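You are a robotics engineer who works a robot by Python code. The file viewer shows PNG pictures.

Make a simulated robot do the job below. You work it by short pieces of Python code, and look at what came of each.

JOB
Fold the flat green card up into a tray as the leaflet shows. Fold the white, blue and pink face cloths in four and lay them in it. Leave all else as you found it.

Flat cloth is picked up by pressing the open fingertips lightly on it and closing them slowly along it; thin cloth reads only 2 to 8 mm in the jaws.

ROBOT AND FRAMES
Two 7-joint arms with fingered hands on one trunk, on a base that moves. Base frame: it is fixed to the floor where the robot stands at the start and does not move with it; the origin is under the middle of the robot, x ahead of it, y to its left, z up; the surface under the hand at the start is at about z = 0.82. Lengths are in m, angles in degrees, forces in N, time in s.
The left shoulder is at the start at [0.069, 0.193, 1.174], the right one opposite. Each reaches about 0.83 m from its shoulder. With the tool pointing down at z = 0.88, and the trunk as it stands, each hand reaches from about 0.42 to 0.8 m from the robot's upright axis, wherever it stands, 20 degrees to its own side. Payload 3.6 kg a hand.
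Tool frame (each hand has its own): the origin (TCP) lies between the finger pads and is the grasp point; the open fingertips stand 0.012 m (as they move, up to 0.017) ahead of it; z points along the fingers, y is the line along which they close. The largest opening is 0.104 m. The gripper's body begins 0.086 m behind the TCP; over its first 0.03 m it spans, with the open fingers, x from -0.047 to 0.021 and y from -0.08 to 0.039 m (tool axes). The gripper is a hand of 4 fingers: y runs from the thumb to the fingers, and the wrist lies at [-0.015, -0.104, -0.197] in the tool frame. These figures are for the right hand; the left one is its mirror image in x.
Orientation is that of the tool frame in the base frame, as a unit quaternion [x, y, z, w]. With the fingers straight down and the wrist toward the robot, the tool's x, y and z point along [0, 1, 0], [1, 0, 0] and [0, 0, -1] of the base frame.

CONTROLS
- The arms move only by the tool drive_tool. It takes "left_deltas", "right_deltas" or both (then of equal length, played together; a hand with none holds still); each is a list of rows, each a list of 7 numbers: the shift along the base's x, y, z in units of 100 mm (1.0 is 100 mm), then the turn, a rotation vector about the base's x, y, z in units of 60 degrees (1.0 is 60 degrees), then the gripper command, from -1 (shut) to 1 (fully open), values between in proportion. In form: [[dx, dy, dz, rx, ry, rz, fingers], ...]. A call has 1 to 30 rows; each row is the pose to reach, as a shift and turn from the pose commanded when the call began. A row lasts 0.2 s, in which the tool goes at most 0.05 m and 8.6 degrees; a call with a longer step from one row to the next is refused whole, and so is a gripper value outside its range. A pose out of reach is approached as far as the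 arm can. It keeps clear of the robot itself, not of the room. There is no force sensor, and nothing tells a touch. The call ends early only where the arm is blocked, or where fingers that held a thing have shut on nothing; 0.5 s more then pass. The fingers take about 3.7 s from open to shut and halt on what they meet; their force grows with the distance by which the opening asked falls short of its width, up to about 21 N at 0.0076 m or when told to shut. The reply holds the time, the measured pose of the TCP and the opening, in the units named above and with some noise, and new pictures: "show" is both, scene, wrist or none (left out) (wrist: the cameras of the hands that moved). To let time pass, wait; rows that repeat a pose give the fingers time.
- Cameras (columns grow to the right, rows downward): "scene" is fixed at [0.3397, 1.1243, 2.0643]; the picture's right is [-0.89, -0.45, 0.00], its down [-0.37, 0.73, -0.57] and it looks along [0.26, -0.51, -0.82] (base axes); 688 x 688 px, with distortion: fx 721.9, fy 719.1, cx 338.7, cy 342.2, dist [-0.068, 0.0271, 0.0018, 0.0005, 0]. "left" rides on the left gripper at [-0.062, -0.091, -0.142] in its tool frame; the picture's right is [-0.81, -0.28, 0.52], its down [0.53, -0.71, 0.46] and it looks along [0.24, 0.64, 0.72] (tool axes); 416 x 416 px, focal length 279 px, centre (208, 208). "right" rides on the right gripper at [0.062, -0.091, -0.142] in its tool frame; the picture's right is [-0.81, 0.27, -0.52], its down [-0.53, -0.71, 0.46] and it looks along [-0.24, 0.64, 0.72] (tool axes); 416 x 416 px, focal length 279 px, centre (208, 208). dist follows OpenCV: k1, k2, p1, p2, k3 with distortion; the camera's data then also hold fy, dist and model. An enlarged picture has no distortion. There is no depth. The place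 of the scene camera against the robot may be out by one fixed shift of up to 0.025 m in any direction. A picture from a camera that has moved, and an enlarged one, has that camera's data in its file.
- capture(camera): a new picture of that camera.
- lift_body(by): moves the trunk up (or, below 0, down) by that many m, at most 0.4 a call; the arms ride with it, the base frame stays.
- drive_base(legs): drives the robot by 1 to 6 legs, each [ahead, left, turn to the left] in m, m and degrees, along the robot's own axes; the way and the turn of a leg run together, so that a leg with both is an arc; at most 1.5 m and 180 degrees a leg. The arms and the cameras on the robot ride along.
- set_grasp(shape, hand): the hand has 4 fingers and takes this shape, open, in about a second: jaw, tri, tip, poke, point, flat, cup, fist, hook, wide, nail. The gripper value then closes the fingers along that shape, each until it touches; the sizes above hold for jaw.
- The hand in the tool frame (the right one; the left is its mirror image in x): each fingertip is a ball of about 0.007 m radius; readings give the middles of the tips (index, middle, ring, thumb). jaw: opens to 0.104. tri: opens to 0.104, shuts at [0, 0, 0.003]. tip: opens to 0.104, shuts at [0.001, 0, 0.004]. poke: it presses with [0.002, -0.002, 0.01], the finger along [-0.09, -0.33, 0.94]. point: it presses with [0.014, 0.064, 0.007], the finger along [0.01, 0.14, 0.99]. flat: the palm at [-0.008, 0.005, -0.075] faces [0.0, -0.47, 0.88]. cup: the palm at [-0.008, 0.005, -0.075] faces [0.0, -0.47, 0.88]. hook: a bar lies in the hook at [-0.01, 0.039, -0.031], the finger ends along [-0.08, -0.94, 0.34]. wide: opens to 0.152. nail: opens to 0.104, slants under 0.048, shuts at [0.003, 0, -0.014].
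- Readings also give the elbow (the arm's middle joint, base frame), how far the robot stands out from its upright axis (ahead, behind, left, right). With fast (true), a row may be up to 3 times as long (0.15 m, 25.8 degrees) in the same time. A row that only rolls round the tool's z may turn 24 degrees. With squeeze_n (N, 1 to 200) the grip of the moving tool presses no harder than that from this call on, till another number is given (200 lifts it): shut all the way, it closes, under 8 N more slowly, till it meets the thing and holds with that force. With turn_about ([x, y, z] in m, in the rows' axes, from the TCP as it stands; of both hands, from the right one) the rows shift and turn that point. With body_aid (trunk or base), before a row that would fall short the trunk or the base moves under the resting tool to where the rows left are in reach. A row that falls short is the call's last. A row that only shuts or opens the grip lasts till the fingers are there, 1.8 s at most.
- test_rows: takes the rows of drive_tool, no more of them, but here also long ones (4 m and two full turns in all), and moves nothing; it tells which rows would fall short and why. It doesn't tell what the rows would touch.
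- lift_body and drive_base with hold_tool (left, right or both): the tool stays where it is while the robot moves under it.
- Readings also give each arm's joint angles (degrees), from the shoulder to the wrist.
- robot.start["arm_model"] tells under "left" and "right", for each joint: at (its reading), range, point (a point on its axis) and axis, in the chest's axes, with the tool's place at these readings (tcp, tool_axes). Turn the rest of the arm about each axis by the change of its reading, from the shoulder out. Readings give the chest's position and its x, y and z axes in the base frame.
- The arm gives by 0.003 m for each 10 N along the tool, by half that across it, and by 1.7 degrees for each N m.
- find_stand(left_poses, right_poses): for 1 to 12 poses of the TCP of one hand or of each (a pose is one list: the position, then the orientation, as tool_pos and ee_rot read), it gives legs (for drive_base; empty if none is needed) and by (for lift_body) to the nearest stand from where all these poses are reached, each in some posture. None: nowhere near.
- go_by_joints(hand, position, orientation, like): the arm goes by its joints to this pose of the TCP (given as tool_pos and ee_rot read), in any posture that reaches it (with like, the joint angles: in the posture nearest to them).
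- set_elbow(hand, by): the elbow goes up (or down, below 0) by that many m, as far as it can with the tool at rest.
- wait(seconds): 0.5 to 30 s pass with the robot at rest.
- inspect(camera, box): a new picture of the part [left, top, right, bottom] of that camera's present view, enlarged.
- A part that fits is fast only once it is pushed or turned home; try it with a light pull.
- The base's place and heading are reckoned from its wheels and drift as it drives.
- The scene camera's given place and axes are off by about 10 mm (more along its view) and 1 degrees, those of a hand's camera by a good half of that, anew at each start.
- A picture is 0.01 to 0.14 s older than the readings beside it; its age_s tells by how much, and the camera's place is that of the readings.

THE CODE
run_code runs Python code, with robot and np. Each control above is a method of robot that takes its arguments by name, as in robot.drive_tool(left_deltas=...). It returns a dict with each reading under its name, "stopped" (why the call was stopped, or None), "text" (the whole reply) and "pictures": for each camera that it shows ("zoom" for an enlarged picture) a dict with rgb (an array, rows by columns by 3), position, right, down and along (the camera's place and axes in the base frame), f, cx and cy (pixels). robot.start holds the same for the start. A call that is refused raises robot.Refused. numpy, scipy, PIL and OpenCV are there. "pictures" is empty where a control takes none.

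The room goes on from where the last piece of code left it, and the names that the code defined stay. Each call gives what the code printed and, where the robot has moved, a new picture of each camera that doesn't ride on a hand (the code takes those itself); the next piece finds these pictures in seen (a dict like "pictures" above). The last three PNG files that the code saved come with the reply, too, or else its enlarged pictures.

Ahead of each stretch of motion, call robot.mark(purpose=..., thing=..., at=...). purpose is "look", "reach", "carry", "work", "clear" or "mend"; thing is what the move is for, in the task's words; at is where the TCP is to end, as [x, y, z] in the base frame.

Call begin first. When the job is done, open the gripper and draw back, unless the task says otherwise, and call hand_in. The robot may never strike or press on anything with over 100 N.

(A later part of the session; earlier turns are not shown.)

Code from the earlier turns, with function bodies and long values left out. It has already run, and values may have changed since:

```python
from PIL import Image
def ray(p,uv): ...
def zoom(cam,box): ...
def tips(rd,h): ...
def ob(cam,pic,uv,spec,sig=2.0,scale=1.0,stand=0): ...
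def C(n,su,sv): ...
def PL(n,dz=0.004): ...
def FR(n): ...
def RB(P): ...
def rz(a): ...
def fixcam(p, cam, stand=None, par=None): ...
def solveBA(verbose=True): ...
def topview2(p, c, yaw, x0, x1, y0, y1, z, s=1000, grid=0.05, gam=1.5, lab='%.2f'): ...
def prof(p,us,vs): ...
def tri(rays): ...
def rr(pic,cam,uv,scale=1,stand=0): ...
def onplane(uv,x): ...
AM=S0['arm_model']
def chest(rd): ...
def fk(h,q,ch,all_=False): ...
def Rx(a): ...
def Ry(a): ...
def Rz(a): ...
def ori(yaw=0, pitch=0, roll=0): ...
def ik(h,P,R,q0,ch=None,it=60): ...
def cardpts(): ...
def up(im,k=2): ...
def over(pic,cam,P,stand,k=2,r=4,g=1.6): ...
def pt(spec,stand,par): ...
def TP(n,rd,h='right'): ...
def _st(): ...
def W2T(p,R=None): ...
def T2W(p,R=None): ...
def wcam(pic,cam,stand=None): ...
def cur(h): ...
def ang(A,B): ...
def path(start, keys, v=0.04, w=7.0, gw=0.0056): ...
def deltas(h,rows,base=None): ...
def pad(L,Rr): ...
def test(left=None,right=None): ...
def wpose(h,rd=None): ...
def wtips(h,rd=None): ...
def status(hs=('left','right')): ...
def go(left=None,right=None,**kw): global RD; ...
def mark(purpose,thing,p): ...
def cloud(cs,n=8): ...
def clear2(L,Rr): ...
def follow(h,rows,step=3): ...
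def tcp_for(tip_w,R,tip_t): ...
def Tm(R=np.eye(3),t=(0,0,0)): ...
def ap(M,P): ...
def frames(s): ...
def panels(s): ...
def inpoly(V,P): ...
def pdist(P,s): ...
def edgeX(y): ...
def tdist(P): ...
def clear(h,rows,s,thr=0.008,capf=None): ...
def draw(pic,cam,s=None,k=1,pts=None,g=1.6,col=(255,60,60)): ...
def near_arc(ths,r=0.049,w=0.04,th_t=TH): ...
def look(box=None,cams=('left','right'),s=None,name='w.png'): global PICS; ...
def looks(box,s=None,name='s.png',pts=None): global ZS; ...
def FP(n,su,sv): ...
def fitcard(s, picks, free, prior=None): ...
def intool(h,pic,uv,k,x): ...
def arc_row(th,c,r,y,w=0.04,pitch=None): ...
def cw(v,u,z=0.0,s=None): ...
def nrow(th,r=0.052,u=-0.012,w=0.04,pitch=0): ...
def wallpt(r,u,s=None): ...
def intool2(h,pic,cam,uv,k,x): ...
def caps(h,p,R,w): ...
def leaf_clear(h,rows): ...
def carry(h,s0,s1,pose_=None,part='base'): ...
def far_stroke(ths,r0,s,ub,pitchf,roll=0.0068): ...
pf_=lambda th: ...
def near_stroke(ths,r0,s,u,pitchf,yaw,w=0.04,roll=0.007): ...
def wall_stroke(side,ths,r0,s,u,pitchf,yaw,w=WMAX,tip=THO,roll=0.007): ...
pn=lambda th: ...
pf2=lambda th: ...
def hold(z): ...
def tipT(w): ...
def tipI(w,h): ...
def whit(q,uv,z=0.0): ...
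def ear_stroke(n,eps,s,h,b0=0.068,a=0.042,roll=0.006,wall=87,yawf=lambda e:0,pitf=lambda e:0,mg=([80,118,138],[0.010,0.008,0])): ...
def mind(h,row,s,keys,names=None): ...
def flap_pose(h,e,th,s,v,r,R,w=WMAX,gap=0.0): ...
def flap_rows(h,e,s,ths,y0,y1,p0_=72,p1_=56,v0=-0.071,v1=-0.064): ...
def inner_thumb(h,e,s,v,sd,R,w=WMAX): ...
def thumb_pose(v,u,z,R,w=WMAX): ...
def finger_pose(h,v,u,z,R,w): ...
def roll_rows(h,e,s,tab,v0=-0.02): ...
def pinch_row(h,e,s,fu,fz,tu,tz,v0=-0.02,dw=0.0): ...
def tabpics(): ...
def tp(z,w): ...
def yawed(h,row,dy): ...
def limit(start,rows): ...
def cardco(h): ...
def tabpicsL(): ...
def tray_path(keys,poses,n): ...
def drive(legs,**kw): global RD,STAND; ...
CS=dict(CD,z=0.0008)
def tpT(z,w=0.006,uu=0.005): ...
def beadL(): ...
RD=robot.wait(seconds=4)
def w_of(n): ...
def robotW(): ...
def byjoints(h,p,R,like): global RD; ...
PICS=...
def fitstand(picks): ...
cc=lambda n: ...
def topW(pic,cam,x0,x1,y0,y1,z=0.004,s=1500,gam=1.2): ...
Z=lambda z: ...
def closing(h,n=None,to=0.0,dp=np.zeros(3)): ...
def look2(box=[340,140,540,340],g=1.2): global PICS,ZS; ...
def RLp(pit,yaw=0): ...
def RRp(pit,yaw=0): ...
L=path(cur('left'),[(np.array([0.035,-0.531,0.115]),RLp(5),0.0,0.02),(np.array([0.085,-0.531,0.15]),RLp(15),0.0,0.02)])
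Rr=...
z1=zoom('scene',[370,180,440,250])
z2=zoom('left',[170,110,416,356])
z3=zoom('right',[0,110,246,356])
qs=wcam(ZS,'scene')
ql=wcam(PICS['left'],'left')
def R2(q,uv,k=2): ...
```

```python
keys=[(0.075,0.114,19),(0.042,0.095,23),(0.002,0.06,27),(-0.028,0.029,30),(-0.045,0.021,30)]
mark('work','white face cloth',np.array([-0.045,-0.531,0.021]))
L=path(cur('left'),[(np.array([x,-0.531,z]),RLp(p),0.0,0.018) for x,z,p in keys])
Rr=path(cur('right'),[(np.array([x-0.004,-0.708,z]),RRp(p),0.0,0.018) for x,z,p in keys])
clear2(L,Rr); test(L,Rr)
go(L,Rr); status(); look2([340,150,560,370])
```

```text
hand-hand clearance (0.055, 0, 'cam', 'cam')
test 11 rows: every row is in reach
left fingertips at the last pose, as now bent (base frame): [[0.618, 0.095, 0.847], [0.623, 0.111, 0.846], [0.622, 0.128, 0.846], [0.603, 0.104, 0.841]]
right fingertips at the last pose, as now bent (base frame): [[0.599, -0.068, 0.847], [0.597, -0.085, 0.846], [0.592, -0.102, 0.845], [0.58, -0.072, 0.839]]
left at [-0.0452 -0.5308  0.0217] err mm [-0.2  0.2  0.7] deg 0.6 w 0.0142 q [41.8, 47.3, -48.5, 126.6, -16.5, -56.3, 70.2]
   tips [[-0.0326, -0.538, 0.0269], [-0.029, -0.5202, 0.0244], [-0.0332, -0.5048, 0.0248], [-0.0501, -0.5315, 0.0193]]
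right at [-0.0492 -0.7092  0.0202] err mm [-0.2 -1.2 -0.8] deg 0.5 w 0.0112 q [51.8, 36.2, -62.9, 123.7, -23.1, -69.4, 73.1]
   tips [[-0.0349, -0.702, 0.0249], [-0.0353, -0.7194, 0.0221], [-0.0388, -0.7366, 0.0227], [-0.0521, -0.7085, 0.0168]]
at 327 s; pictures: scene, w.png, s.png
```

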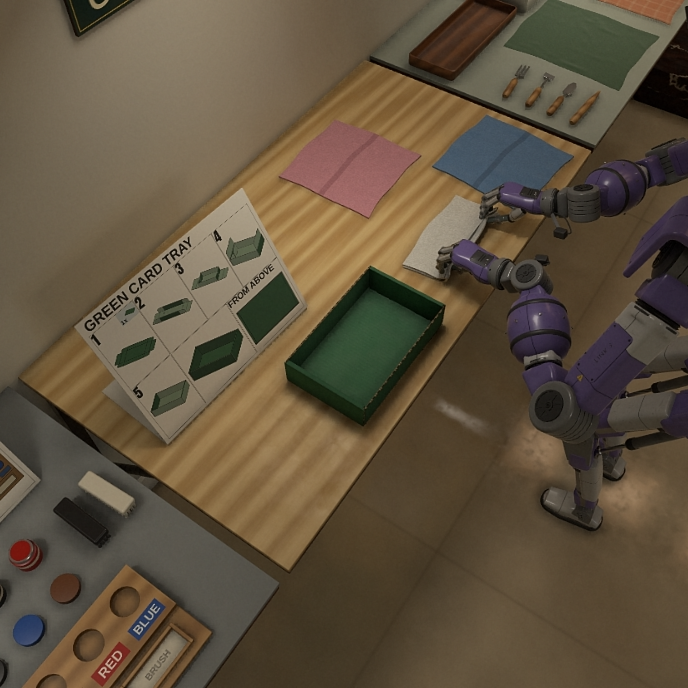

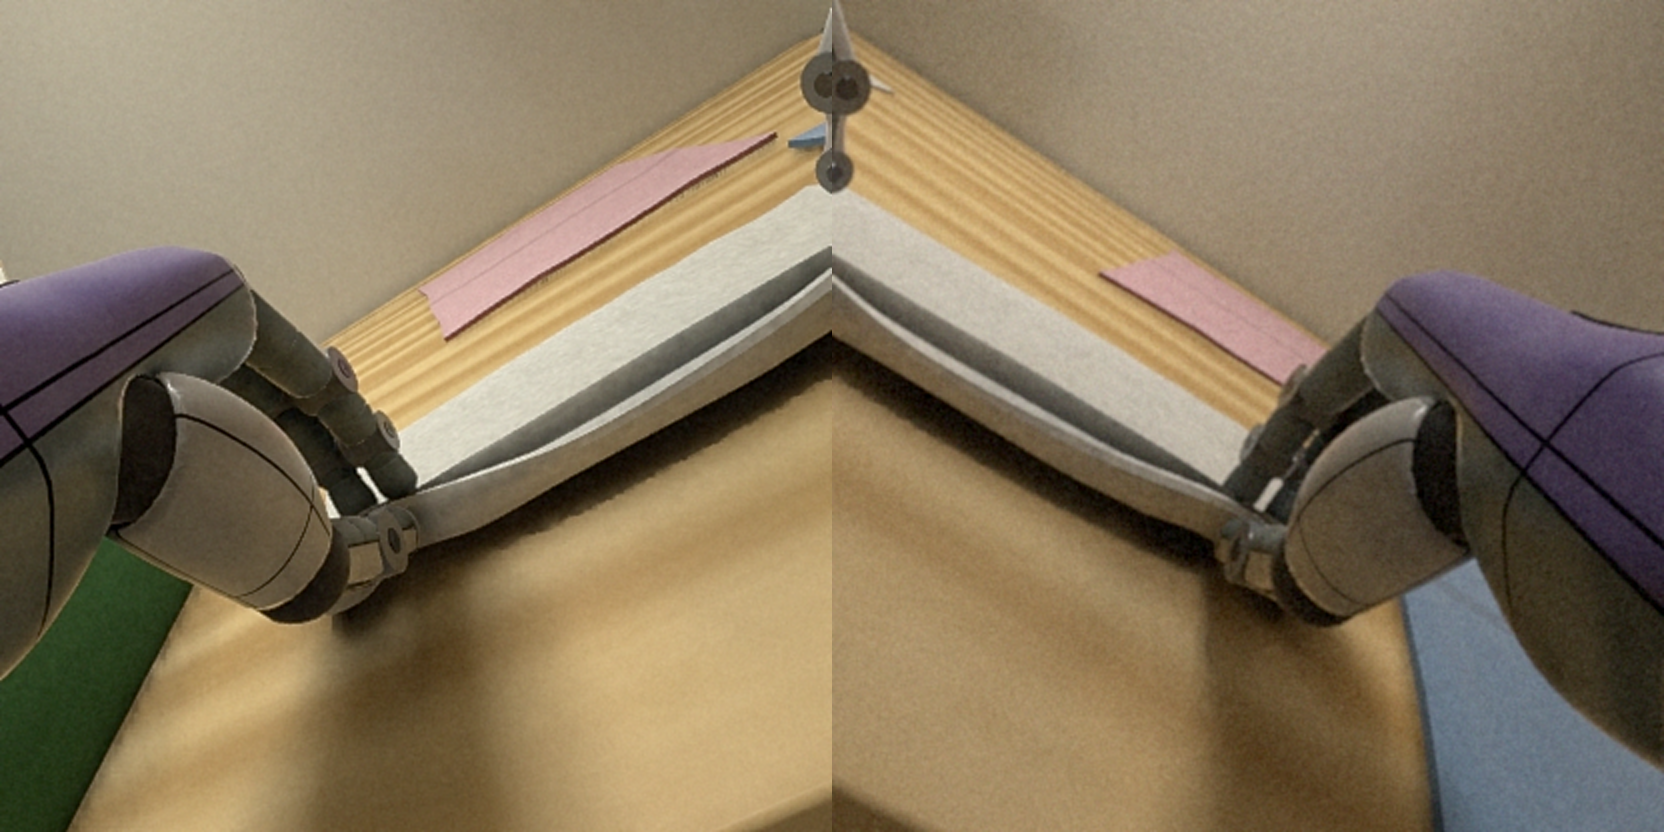

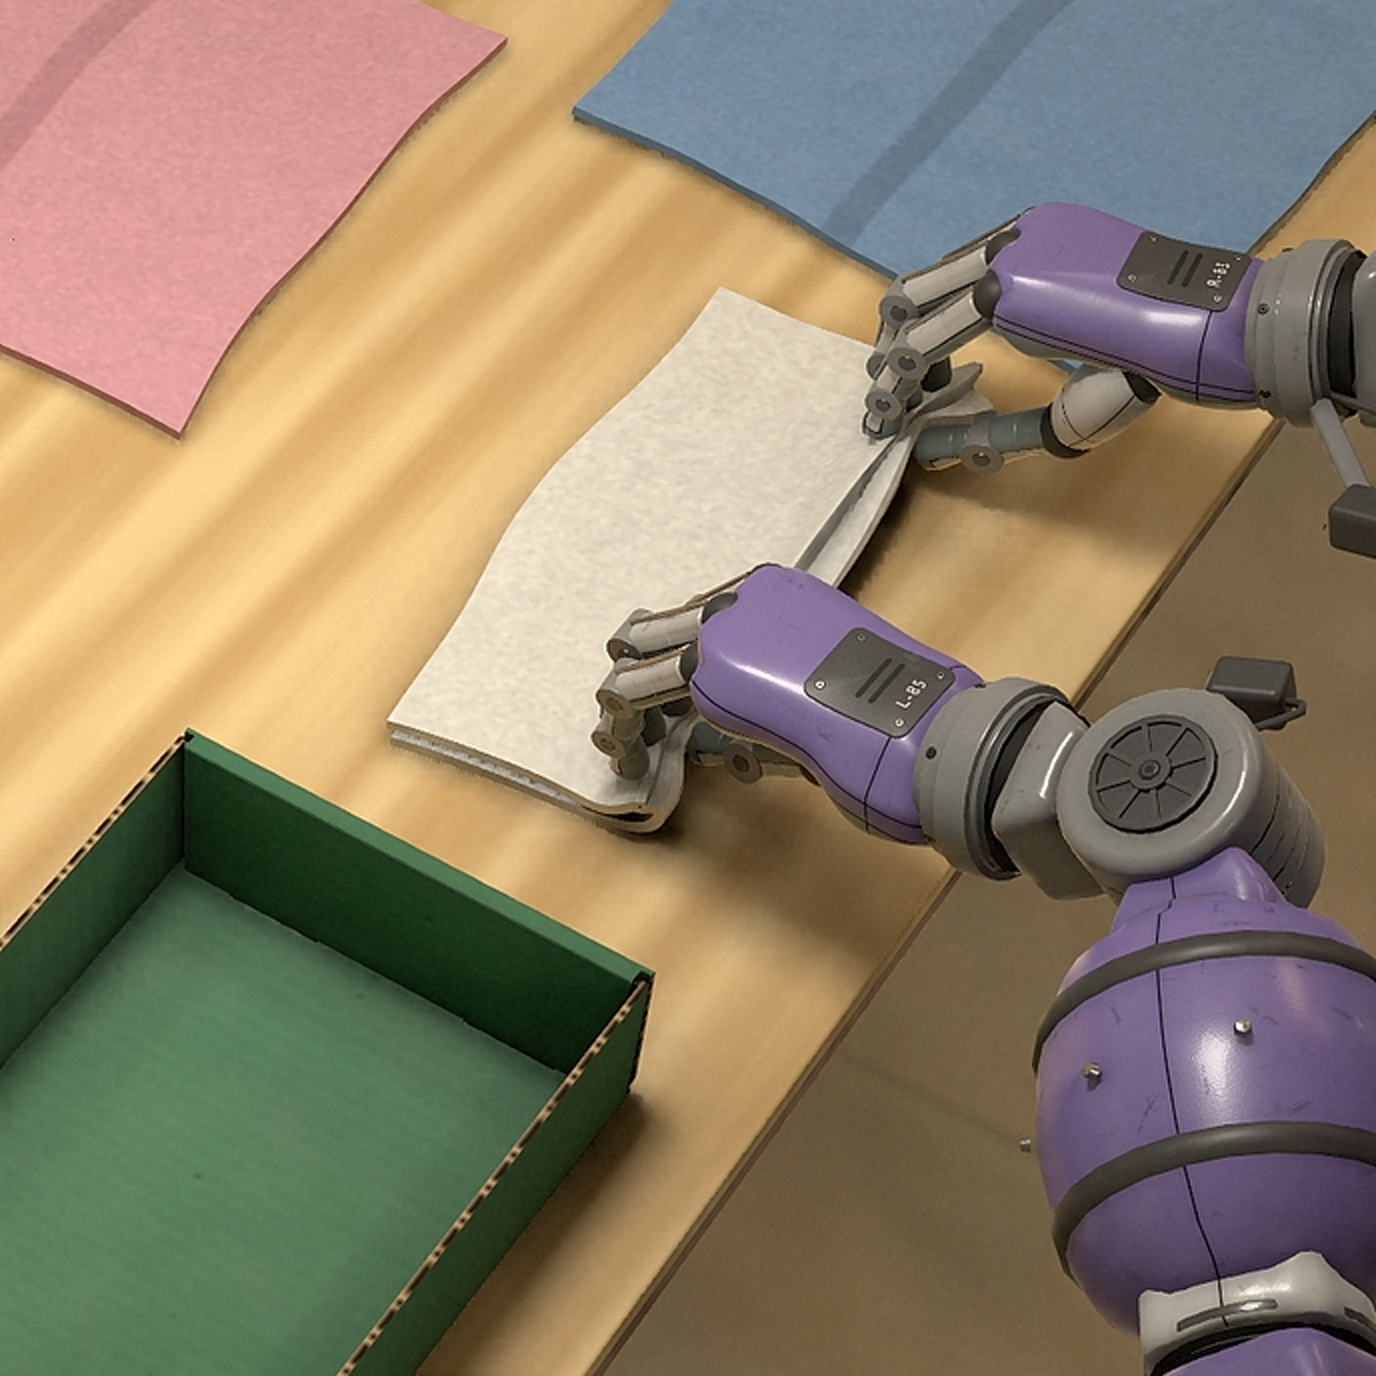

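```python
keys=[(-0.051,0.029,25,0.014+0.02),(-0.052,0.045,20,0.05),(-0.045,0.09,12,0.056)]
mark('clear','white face cloth',np.array([-0.045,-0.531,0.09]))
L=path(cur('left'),[(np.array([x,-0.531,z]),RLp(p),w,0.025) for x,z,p,w in keys])
Rr=path(cur('right'),[(np.array([x-0.004,-0.708,z]),RRp(p),w,0.025) for x,z,p,w in keys])
go(L,Rr); status(); look2([380,170,520,310])
```

```text
left at [-0.0453 -0.5305  0.0906] err mm [-0.3  0.5  0.6] deg 0.3 w 0.0551 q [62.2, 46.6, -45.5, 131.1, 22.1, -80.1, 57.2]
   tips [[-0.0109, -0.5396, 0.0952], [-0.0091, -0.5228, 0.0932], [-0.0077, -0.5046, 0.0965], [-0.079, -0.5268, 0.0803]]
right at [-0.0492 -0.7097  0.09  ] err mm [-0.2 -1.7  0. ] deg 0.5 w 0.0541 q [66.9, 32.1, -53.6, 128.3, 13.0, -91.2, 60.4]
   tips [[-0.015, -0.7007, 0.0935], [-0.0134, -0.7178, 0.0926], [-0.0122, -0.7361, 0.0958], [-0.0837, -0.7125, 0.0796]]
at 330 s; pictures: scene, w.png, s.png
```

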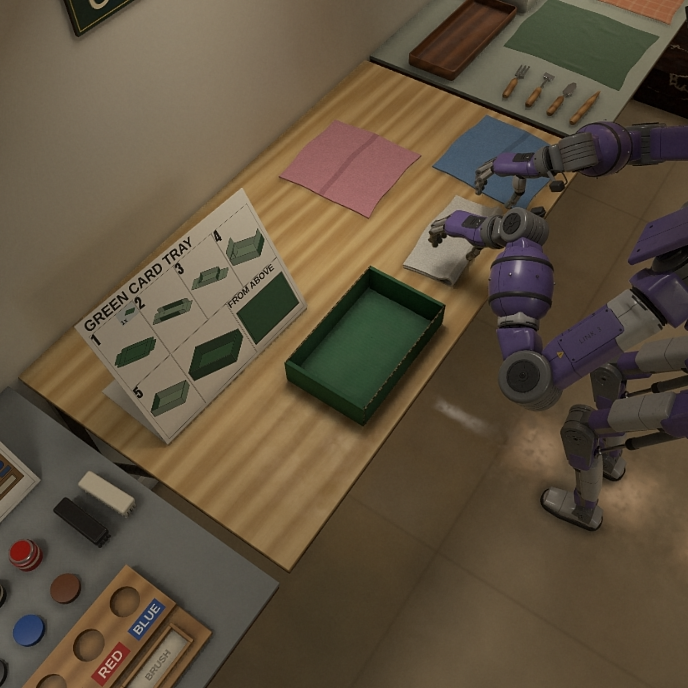

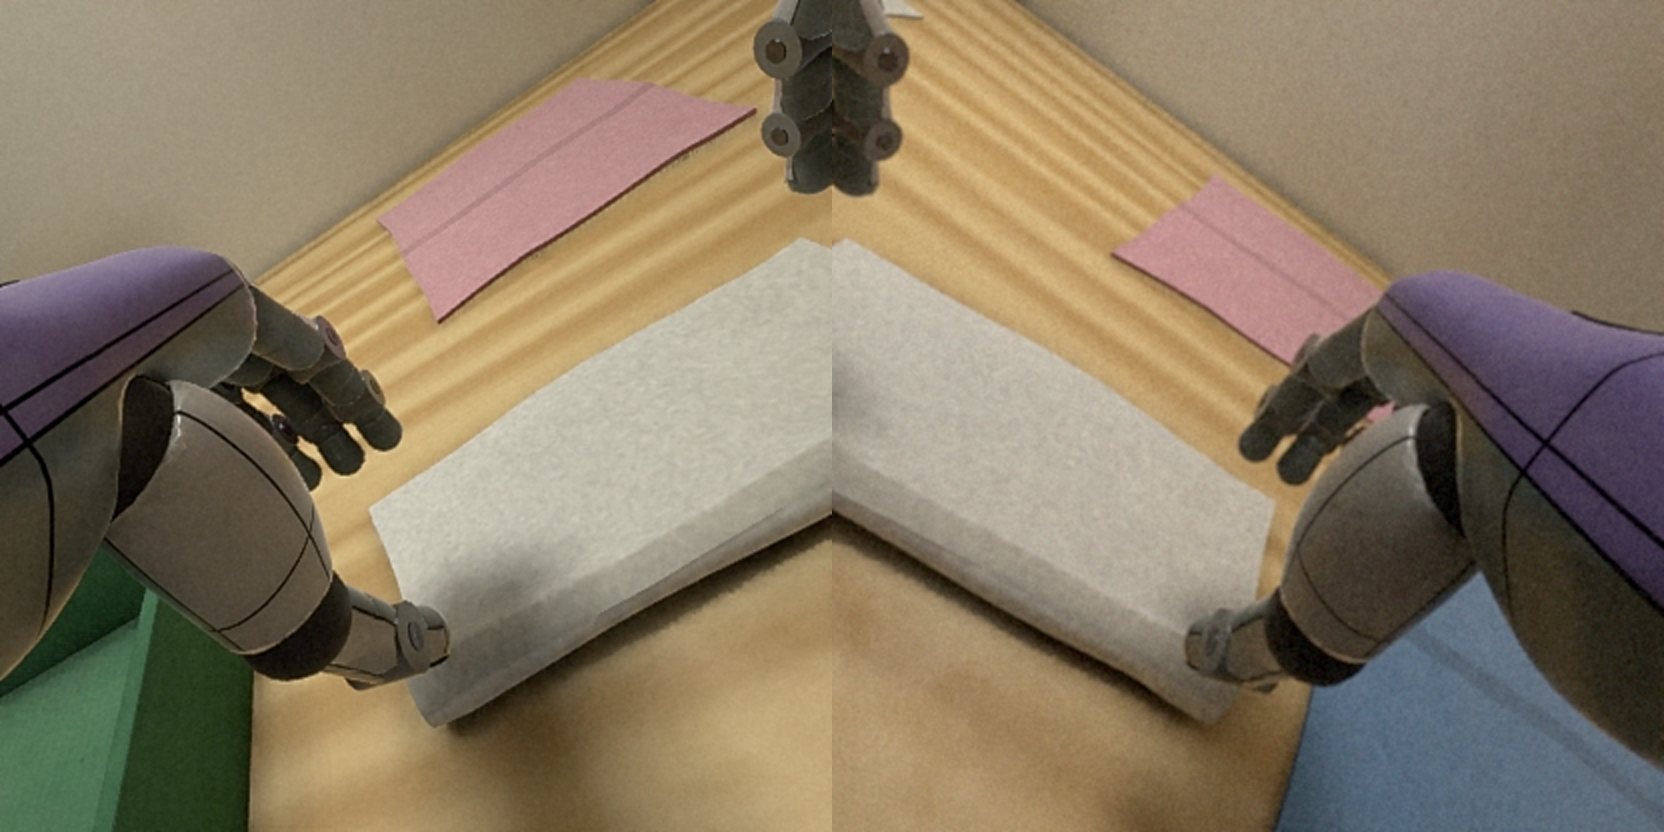

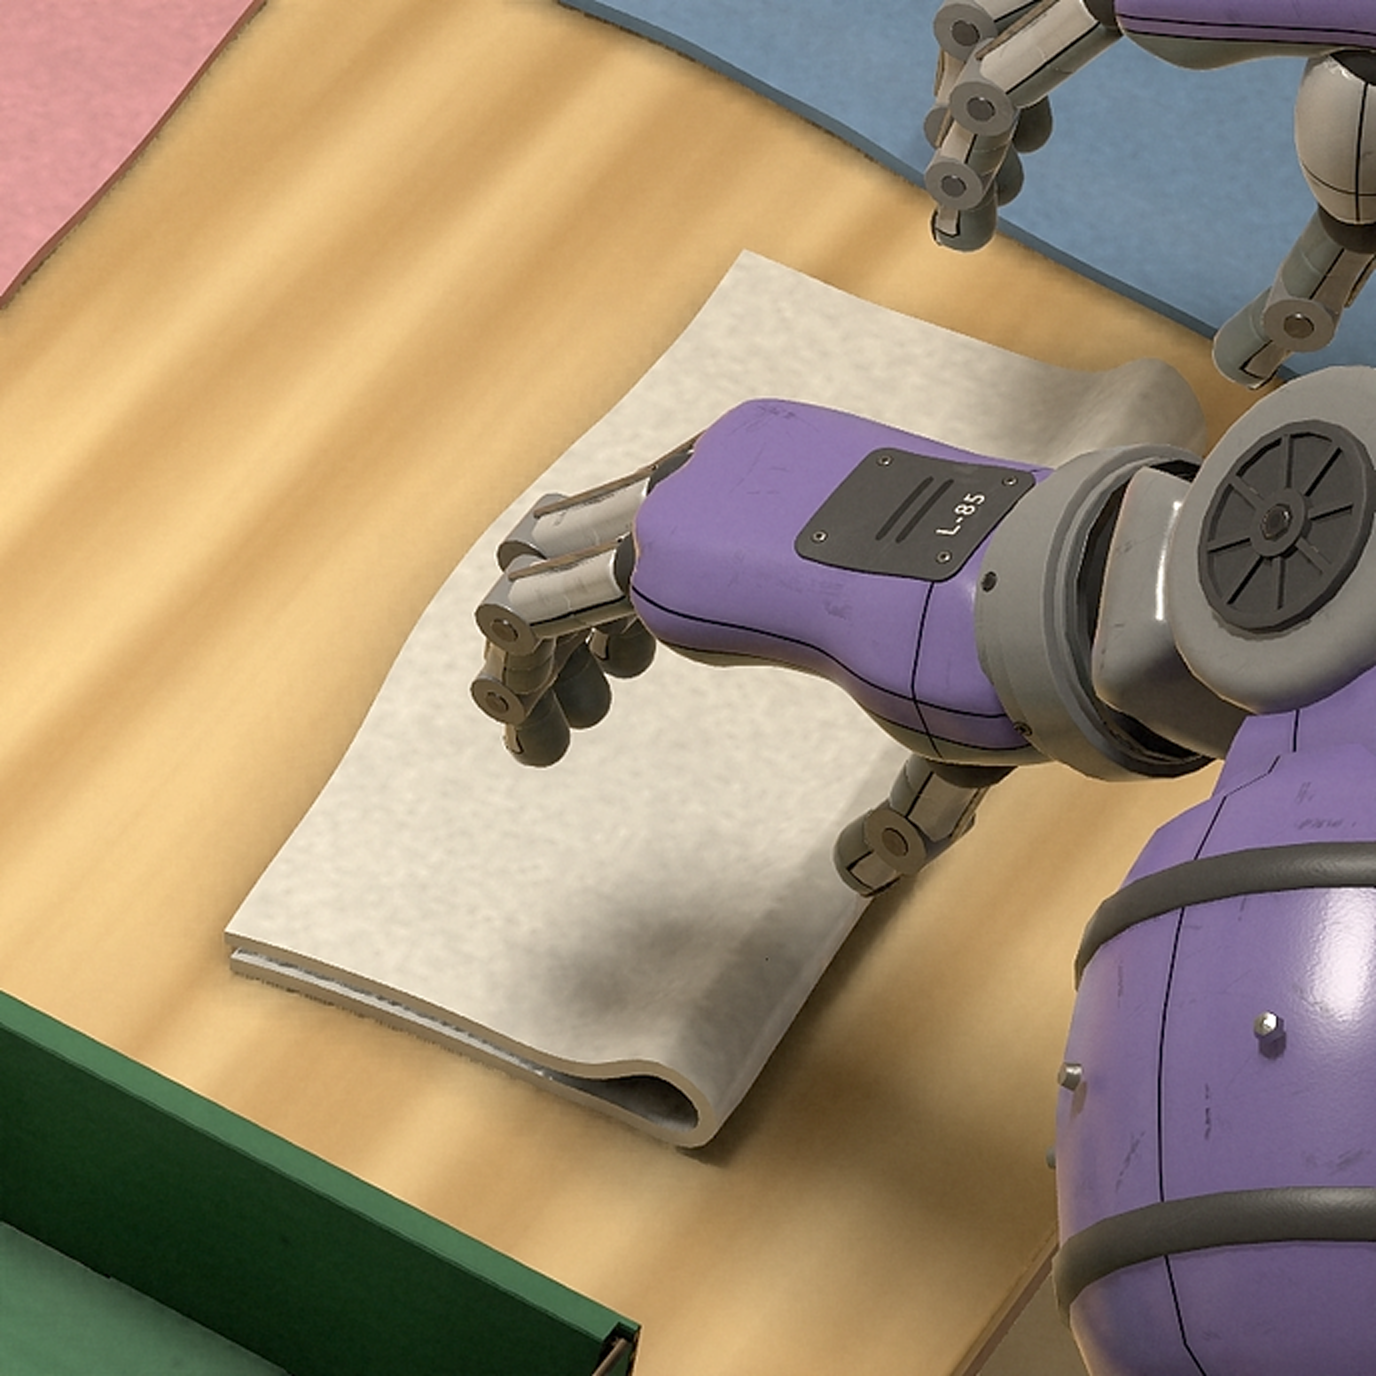

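```python
qs=wcam(ZS,'scene'); ql=wcam(PICS['left'],'left'); qr=wcam(PICS['right'],'right')
print('FL',tri([R2(qs,(226,932)),R2(ql,(369,511)),]))
print('FR',tri([R2(qs,(744,250)),R2(qr,(1274-832,501)),R2(ql,(800,238))]))
print('NL',tri([R2(qs,(716,1125)),R2(ql,(440,727))]))
for n,q,uv,z in[('FLs',qs,(226,932),0.011),('FLbot',qs,(230,972),0.0),('NLs',qs,(716,1125),0.011),('NRr',qr,(1212-832,725),0.011),('FRr',qr,(442,501),0.011)]:
    print(n,np.round(whit(q,(np.array(uv)+.5)/2-.5,z),4))
print(RD['text'])
```

```text
FL (array([ 0.05430324, -0.48935572,  0.00853012]), [0.0006, 0.0006])
FR (array([ 0.05512729, -0.74653262,  0.01010049]), [0.0002, 0.0003, 0.0005])
NL (array([-0.06792529, -0.49742933,  0.01023398]), [0.0009, 0.0009])
FLs [ 0.054 -0.488  0.011]
FLbot [ 0.0513 -0.4865  0.    ]
NLs [-0.0673 -0.4972  0.011 ]
NRr [-0.0704 -0.7463  0.011 ]
FRr [ 0.0546 -0.7465  0.011 ]
time: 329.8
left_tool_pos: [0.6068, 0.1043, 0.9123]
left_ee_rot: [0.768, 0.631, 0.039, 0.104]
left_width: 0.0551
left_shape: jaw
left_fingertips: [[-0.006, 0.0352, 0.0033], [0.011, 0.0352, 0.0041], [0.0289, 0.0358, -0.0005], [0.0011, -0.0353, 0.0029]]
left_joint angles: [62.2, 46.6, -45.5, 131.1, 22.1, -80.1, 57.2]
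left_elbow: [0.358, 0.411, 0.995]
right_tool_pos: [0.5842, -0.0736, 0.9117]
right_ee_rot: [0.716, 0.69, 0.095, 0.053]
right_width: 0.0541
right_shape: jaw
right_fingertips: [[0.0067, 0.0347, 0.0042], [-0.0105, 0.035, 0.0041], [-0.0286, 0.0358, -0.0002], [-0.0008, -0.036, 0.003]]
right_joint angles: [66.9, 32.1, -53.6, 128.3, 13.0, -91.2, 60.4]
right_elbow: [0.319, -0.332, 0.969]
left joints allow a turn about the tool's z of: [240.0, -40.0]
right joints allow a turn about the tool's z of: [30.0, -240.0]
trunk travel left (down, up): [-0.406, 0.13]
robot x, y, heading: [0.0977, 0.0341, -6.6]
stands out: [0.56, 0.26, 0.48, 0.41]
chest position: [0.1508, 0.0264, 1.1818]
chest axes: [[0.8795, -0.0953, -0.4663], [0.1077, 0.9942, 0.0], [0.4636, -0.0502, 0.8846]]
at 330 s; pictures: none, as the robot has not moved
```

```python
print(robotW(),AM['right']['range'])
def ikW(h,p,R,shift=(0,0),q0=None):
    # IK as if the robot had moved by shift (W frame)
    q,e,m=ik(h,*W2T(np.array(p)-[shift[0],shift[1],0],R),RD[h+'_joint angles'] if q0 is None else q0,chest(RD),it=80); return q.round(0),round(e,4),round(m)
for h,y in(('right',90),('left',-90)):
    print(h,'pinch',ikW(h,(-0.005,-0.618,0.014),ori(y,0,0)),'lift',ikW(h,(-0.005,-0.618,0.2),ori(y,0,0)))
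for dy in(0.1,0.2,0.3,0.4):
    print(dy)
    print('  R pinch',ikW('right',(-0.005,-0.618,0.014),ori(90,0,0),(0,dy)))
    print('  R hang',ikW('right',(0.0,-0.13,0.2),ori(90,10,0),(0,dy)))
    print('  R lay',ikW('right',(0.0,-0.245,0.03),ori(90,25,0),(0,dy)))
    print('  L hang',ikW('left',(0.0,-0.37,0.2),ori(-90,10,0),(0,dy)))
    print('  L lay',ikW('left',(0.0,-0.26,0.03),ori(-90,25,0),(0,dy)))
```

```text
(array([-0.54428144, -0.65337841]), np.float64(-0.6129038562738077)) [[-66.0, 170.0], [-23.0, 147.0], [-147.0, 147.0], [2.0, 144.0], [-164.0, 164.0], [-115.0, 115.0], [-172.0, 172.0]]
right pinch (array([ 88.,  18., -67.,  72.,  85., -66., -47.]), np.float64(0.0), 41) lift (array([109.,  20., -67.,  78.,  98., -77., -35.]), np.float64(0.0), 38)
left pinch (array([ 86.,  28., -63.,  77.,  89., -69., -53.]), np.float64(0.0), 46) lift (array([108.,  31., -65.,  83., 102., -79., -40.]), np.float64(0.0), 36)
0.1
  R pinch (array([ 86.,  31., -63.,  78.,  91., -70., -55.]), np.float64(0.0), 45)
  R hang (array([117., -23., -54.,   2.,  87., -59., -52.]), np.float64(0.2251), 0)
  R lay (array([ 90., -23., -44.,  18.,  91., -52., -80.]), np.float64(0.1142), 0)
  L hang (array([ 99.,  47., -53.,  77., 114., -87., -61.]), np.float64(0.0), 28)
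  L lay (array([  83.,   38.,  -36.,   32.,  110., -100., -105.]), np.float64(0.0), 15)
0.2
  R pinch (array([ 84.,  41., -59.,  76.,  97., -74., -67.]), np.float64(0.0), 41)
  R hang (array([123., -23., -41.,   2.,  83., -65., -62.]), np.float64(0.1828), 0)
  R lay (array([ 83.,  -4., -57.,  50.,  96., -53., -67.]), np.float64(0.0), 19)
  L hang (array([ 99.,  38., -54.,  83., 108., -80., -49.]), np.float64(0.0), 35)
  L lay (array([ 72.,  37., -33.,  58., 110., -87., -88.]), np.float64(0.0), 28)
0.3
  R pinch (array([ 83.,  47., -55.,  67., 103., -80., -81.]), np.float64(0.0), 35)
  R hang (array([109.,  -7., -66.,  52.,  95., -65., -38.]), np.float64(0.0), 16)
  R lay (array([ 77.,  10., -49.,  65.,  94., -61., -66.]), np.float64(0.0), 33)
  L hang (array([101.,  26., -58.,  81., 101., -75., -40.]), np.float64(0.0), 40)
  L lay (array([ 70.,  30., -35.,  69., 104., -78., -78.]), np.float64(0.0), 37)
0.4
  R pinch (array([ 87.,  48., -55.,  47., 105., -89., -98.]), np.float64(0.0), 26)
  R hang (array([104.,  10., -62.,  71.,  95., -70., -36.]), np.float64(0.0), 33)
  R lay (array([ 72.,  21., -42.,  71.,  98., -69., -70.]), np.float64(0.0), 44)
  L hang (array([104.,  12., -61.,  73.,  95., -71., -36.]), np.float64(0.0), 35)
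  L lay (array([ 72.,  22., -41.,  71.,  98., -70., -70.]), np.float64(0.0), 45)
at 330 s; pictures: none, as the robot has not moved
```

```python
G2=np.array([-0.008,-0.618,0.0]); R2L=ori(-90,0,-4); W2=0.066
L=path(cur('left'),[(np.array([-0.025,-0.575,0.095]),ori(-55,4,-4),0.062),(G2+Z(0.05),R2L,W2),(G2+Z(0.025),R2L,W2,0.02),(G2+Z(0.0145),R2L,W2,0.007)])
RPARK=(np.array([-0.08,-0.87,0.16]),ori(0,15,4),0.056)
Rr=path(cur('right'),[(np.array([-0.06,-0.79,0.13]),ori(2,13,4),0.056),RPARK],v=0.03)
clear2(L,Rr); clear('left',L,CS,0.03); follow('left',L,5); test(L,Rr)
mark('reach','white face cloth',G2+Z(0.0145))
go(L,Rr); status(); look2([380,170,520,310])
```

```text
hand-hand clearance (0.081, 0, 'cam', 'cam')
left near: {'table': (0.0022, 16, 'mid2')}
   0 [ 65.  48. -47. 130.  26. -76.  54.] 0.0 14
   5 [ 80.  50. -56. 115.  61. -60.  18.] 0.0 29
   10 [ 89.  36. -62.  90.  90. -68. -32.] 0.0 47
   15 [ 88.  27. -65.  74.  93. -71. -53.] 0.0 44
   16 [ 87.  27. -64.  74.  93. -71. -53.] 0.0 44
test 17 rows: every row is in reach
left fingertips at the last pose, as now bent (base frame): [[0.625, -0.021, 0.833], [0.642, -0.023, 0.832], [0.659, -0.025, 0.834], [0.639, 0.049, 0.833]]
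right fingertips at the last pose, as now bent (base frame): [[0.572, -0.228, 0.987], [0.571, -0.245, 0.986], [0.569, -0.262, 0.989], [0.503, -0.229, 0.969]]
left at [-0.008  -0.6181  0.0162] err mm [-0.  -0.1  1.7] deg 0.5 w 0.065 q [83.6, 25.2, -57.2, 74.1, 87.5, -75.3, -52.4]
   tips [[-0.0136, -0.6578, 0.0127], [0.0033, -0.6578, 0.0111], [0.0209, -0.6583, 0.0135], [-0.0088, -0.577, 0.013]]
right at [-0.0803 -0.8717  0.1594] err mm [-0.3 -1.7 -0.6] deg 0.7 w 0.0541 q [56.8, 67.5, -29.5, 142.3, 35.9, -76.4, 60.6]
   tips [[-0.0458, -0.8644, 0.1646], [-0.0451, -0.8816, 0.1638], [-0.045, -0.8999, 0.1671], [-0.1143, -0.8726, 0.1473]]
at 334 s; pictures: scene, w.png, s.png
```

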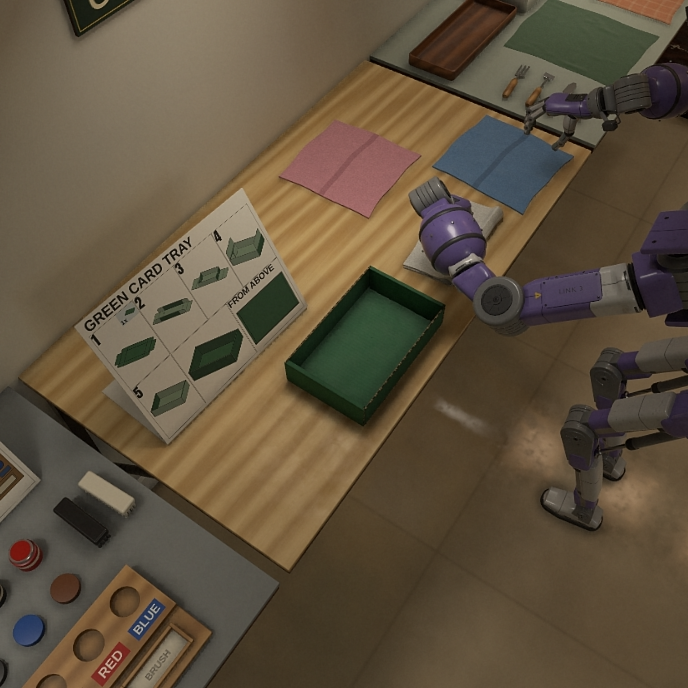

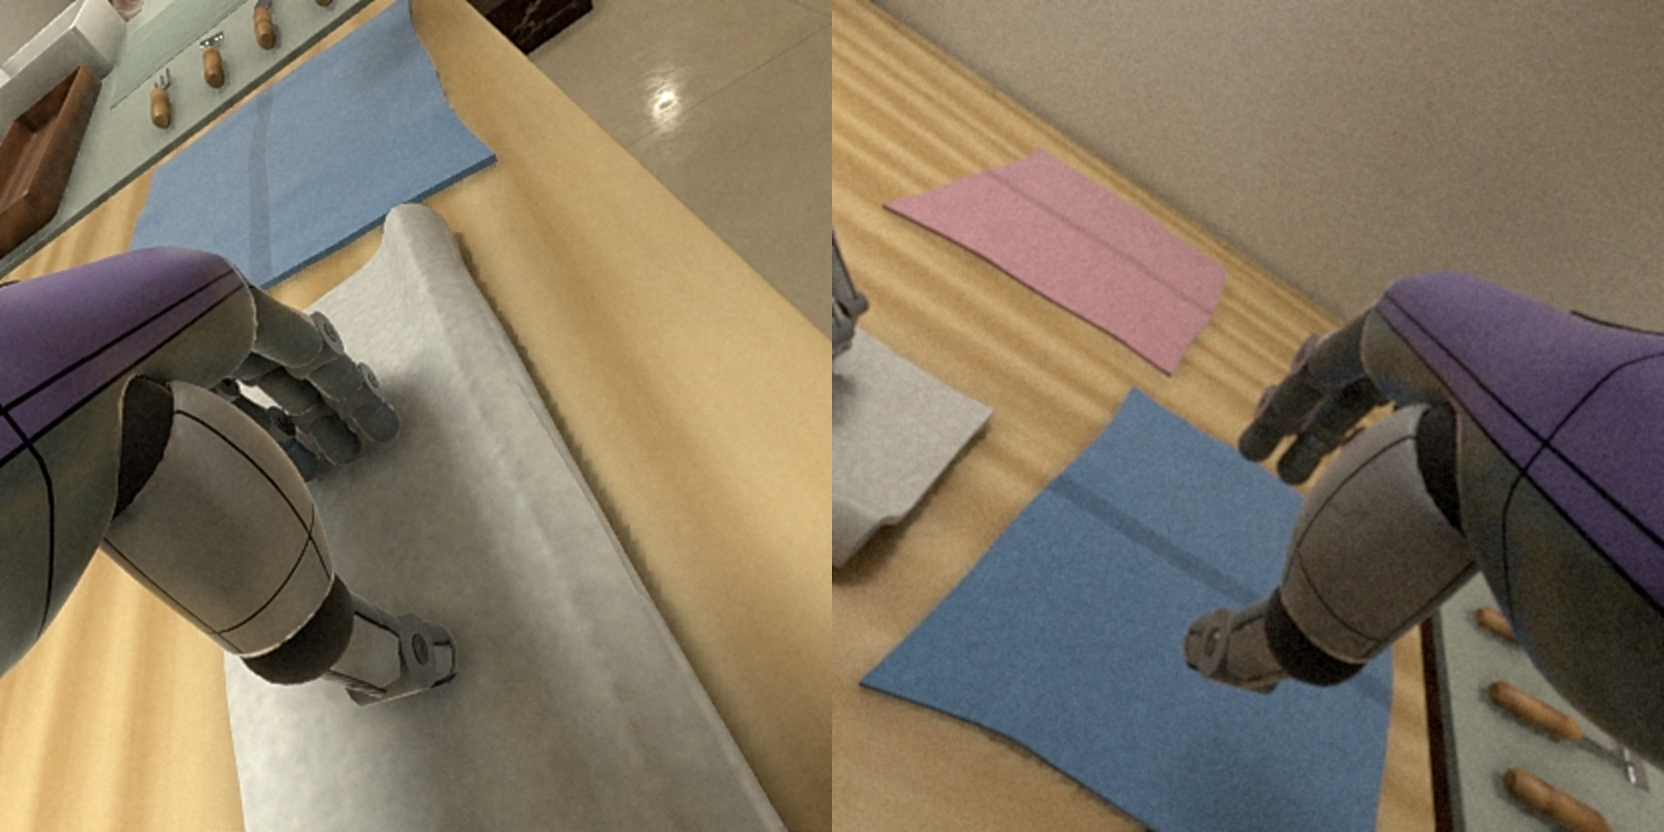

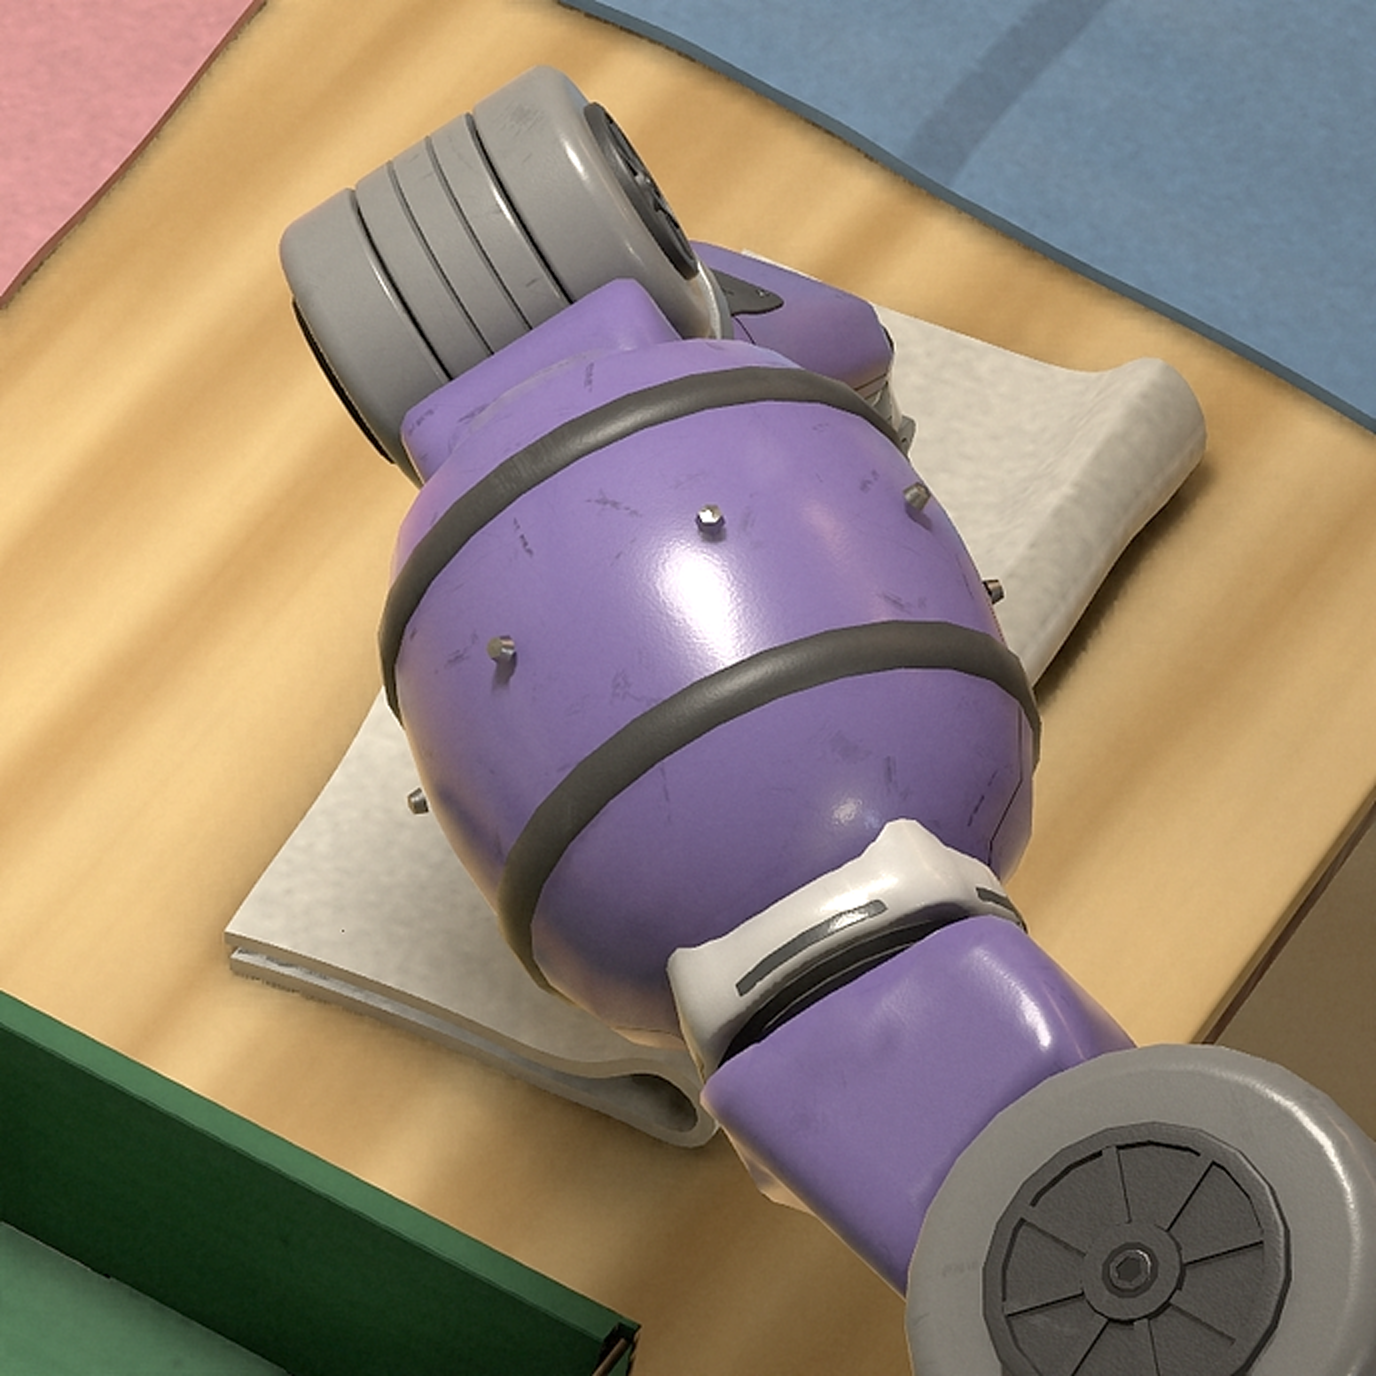

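```python
mark('work','white face cloth',G2+Z(0.0145))
go(closing('left',to=0.036),squeeze_n=12); status(); look2([380,170,520,310])
```

```text
left at [-0.0081 -0.6184  0.016 ] err mm [-0.1 -0.4  1.5] deg 0.5 w 0.0297 q [83.6, 25.2, -57.2, 74.1, 87.5, -75.3, -52.4]
   tips [[-0.0146, -0.6379, 0.0128], [0.0024, -0.6409, 0.0124], [0.0199, -0.6375, 0.013], [-0.0087, -0.6017, 0.0133]]
right at [-0.0802 -0.8718  0.1593] err mm [-0.2 -1.8 -0.7] deg 0.7 w 0.0541 q [56.8, 67.5, -29.5, 142.3, 35.9, -76.5, 60.6]
   tips [[-0.0457, -0.8645, 0.1645], [-0.045, -0.8817, 0.1637], [-0.0449, -0.9, 0.167], [-0.1142, -0.8727, 0.1472]]
at 337 s; pictures: scene, w.png, s.png
```

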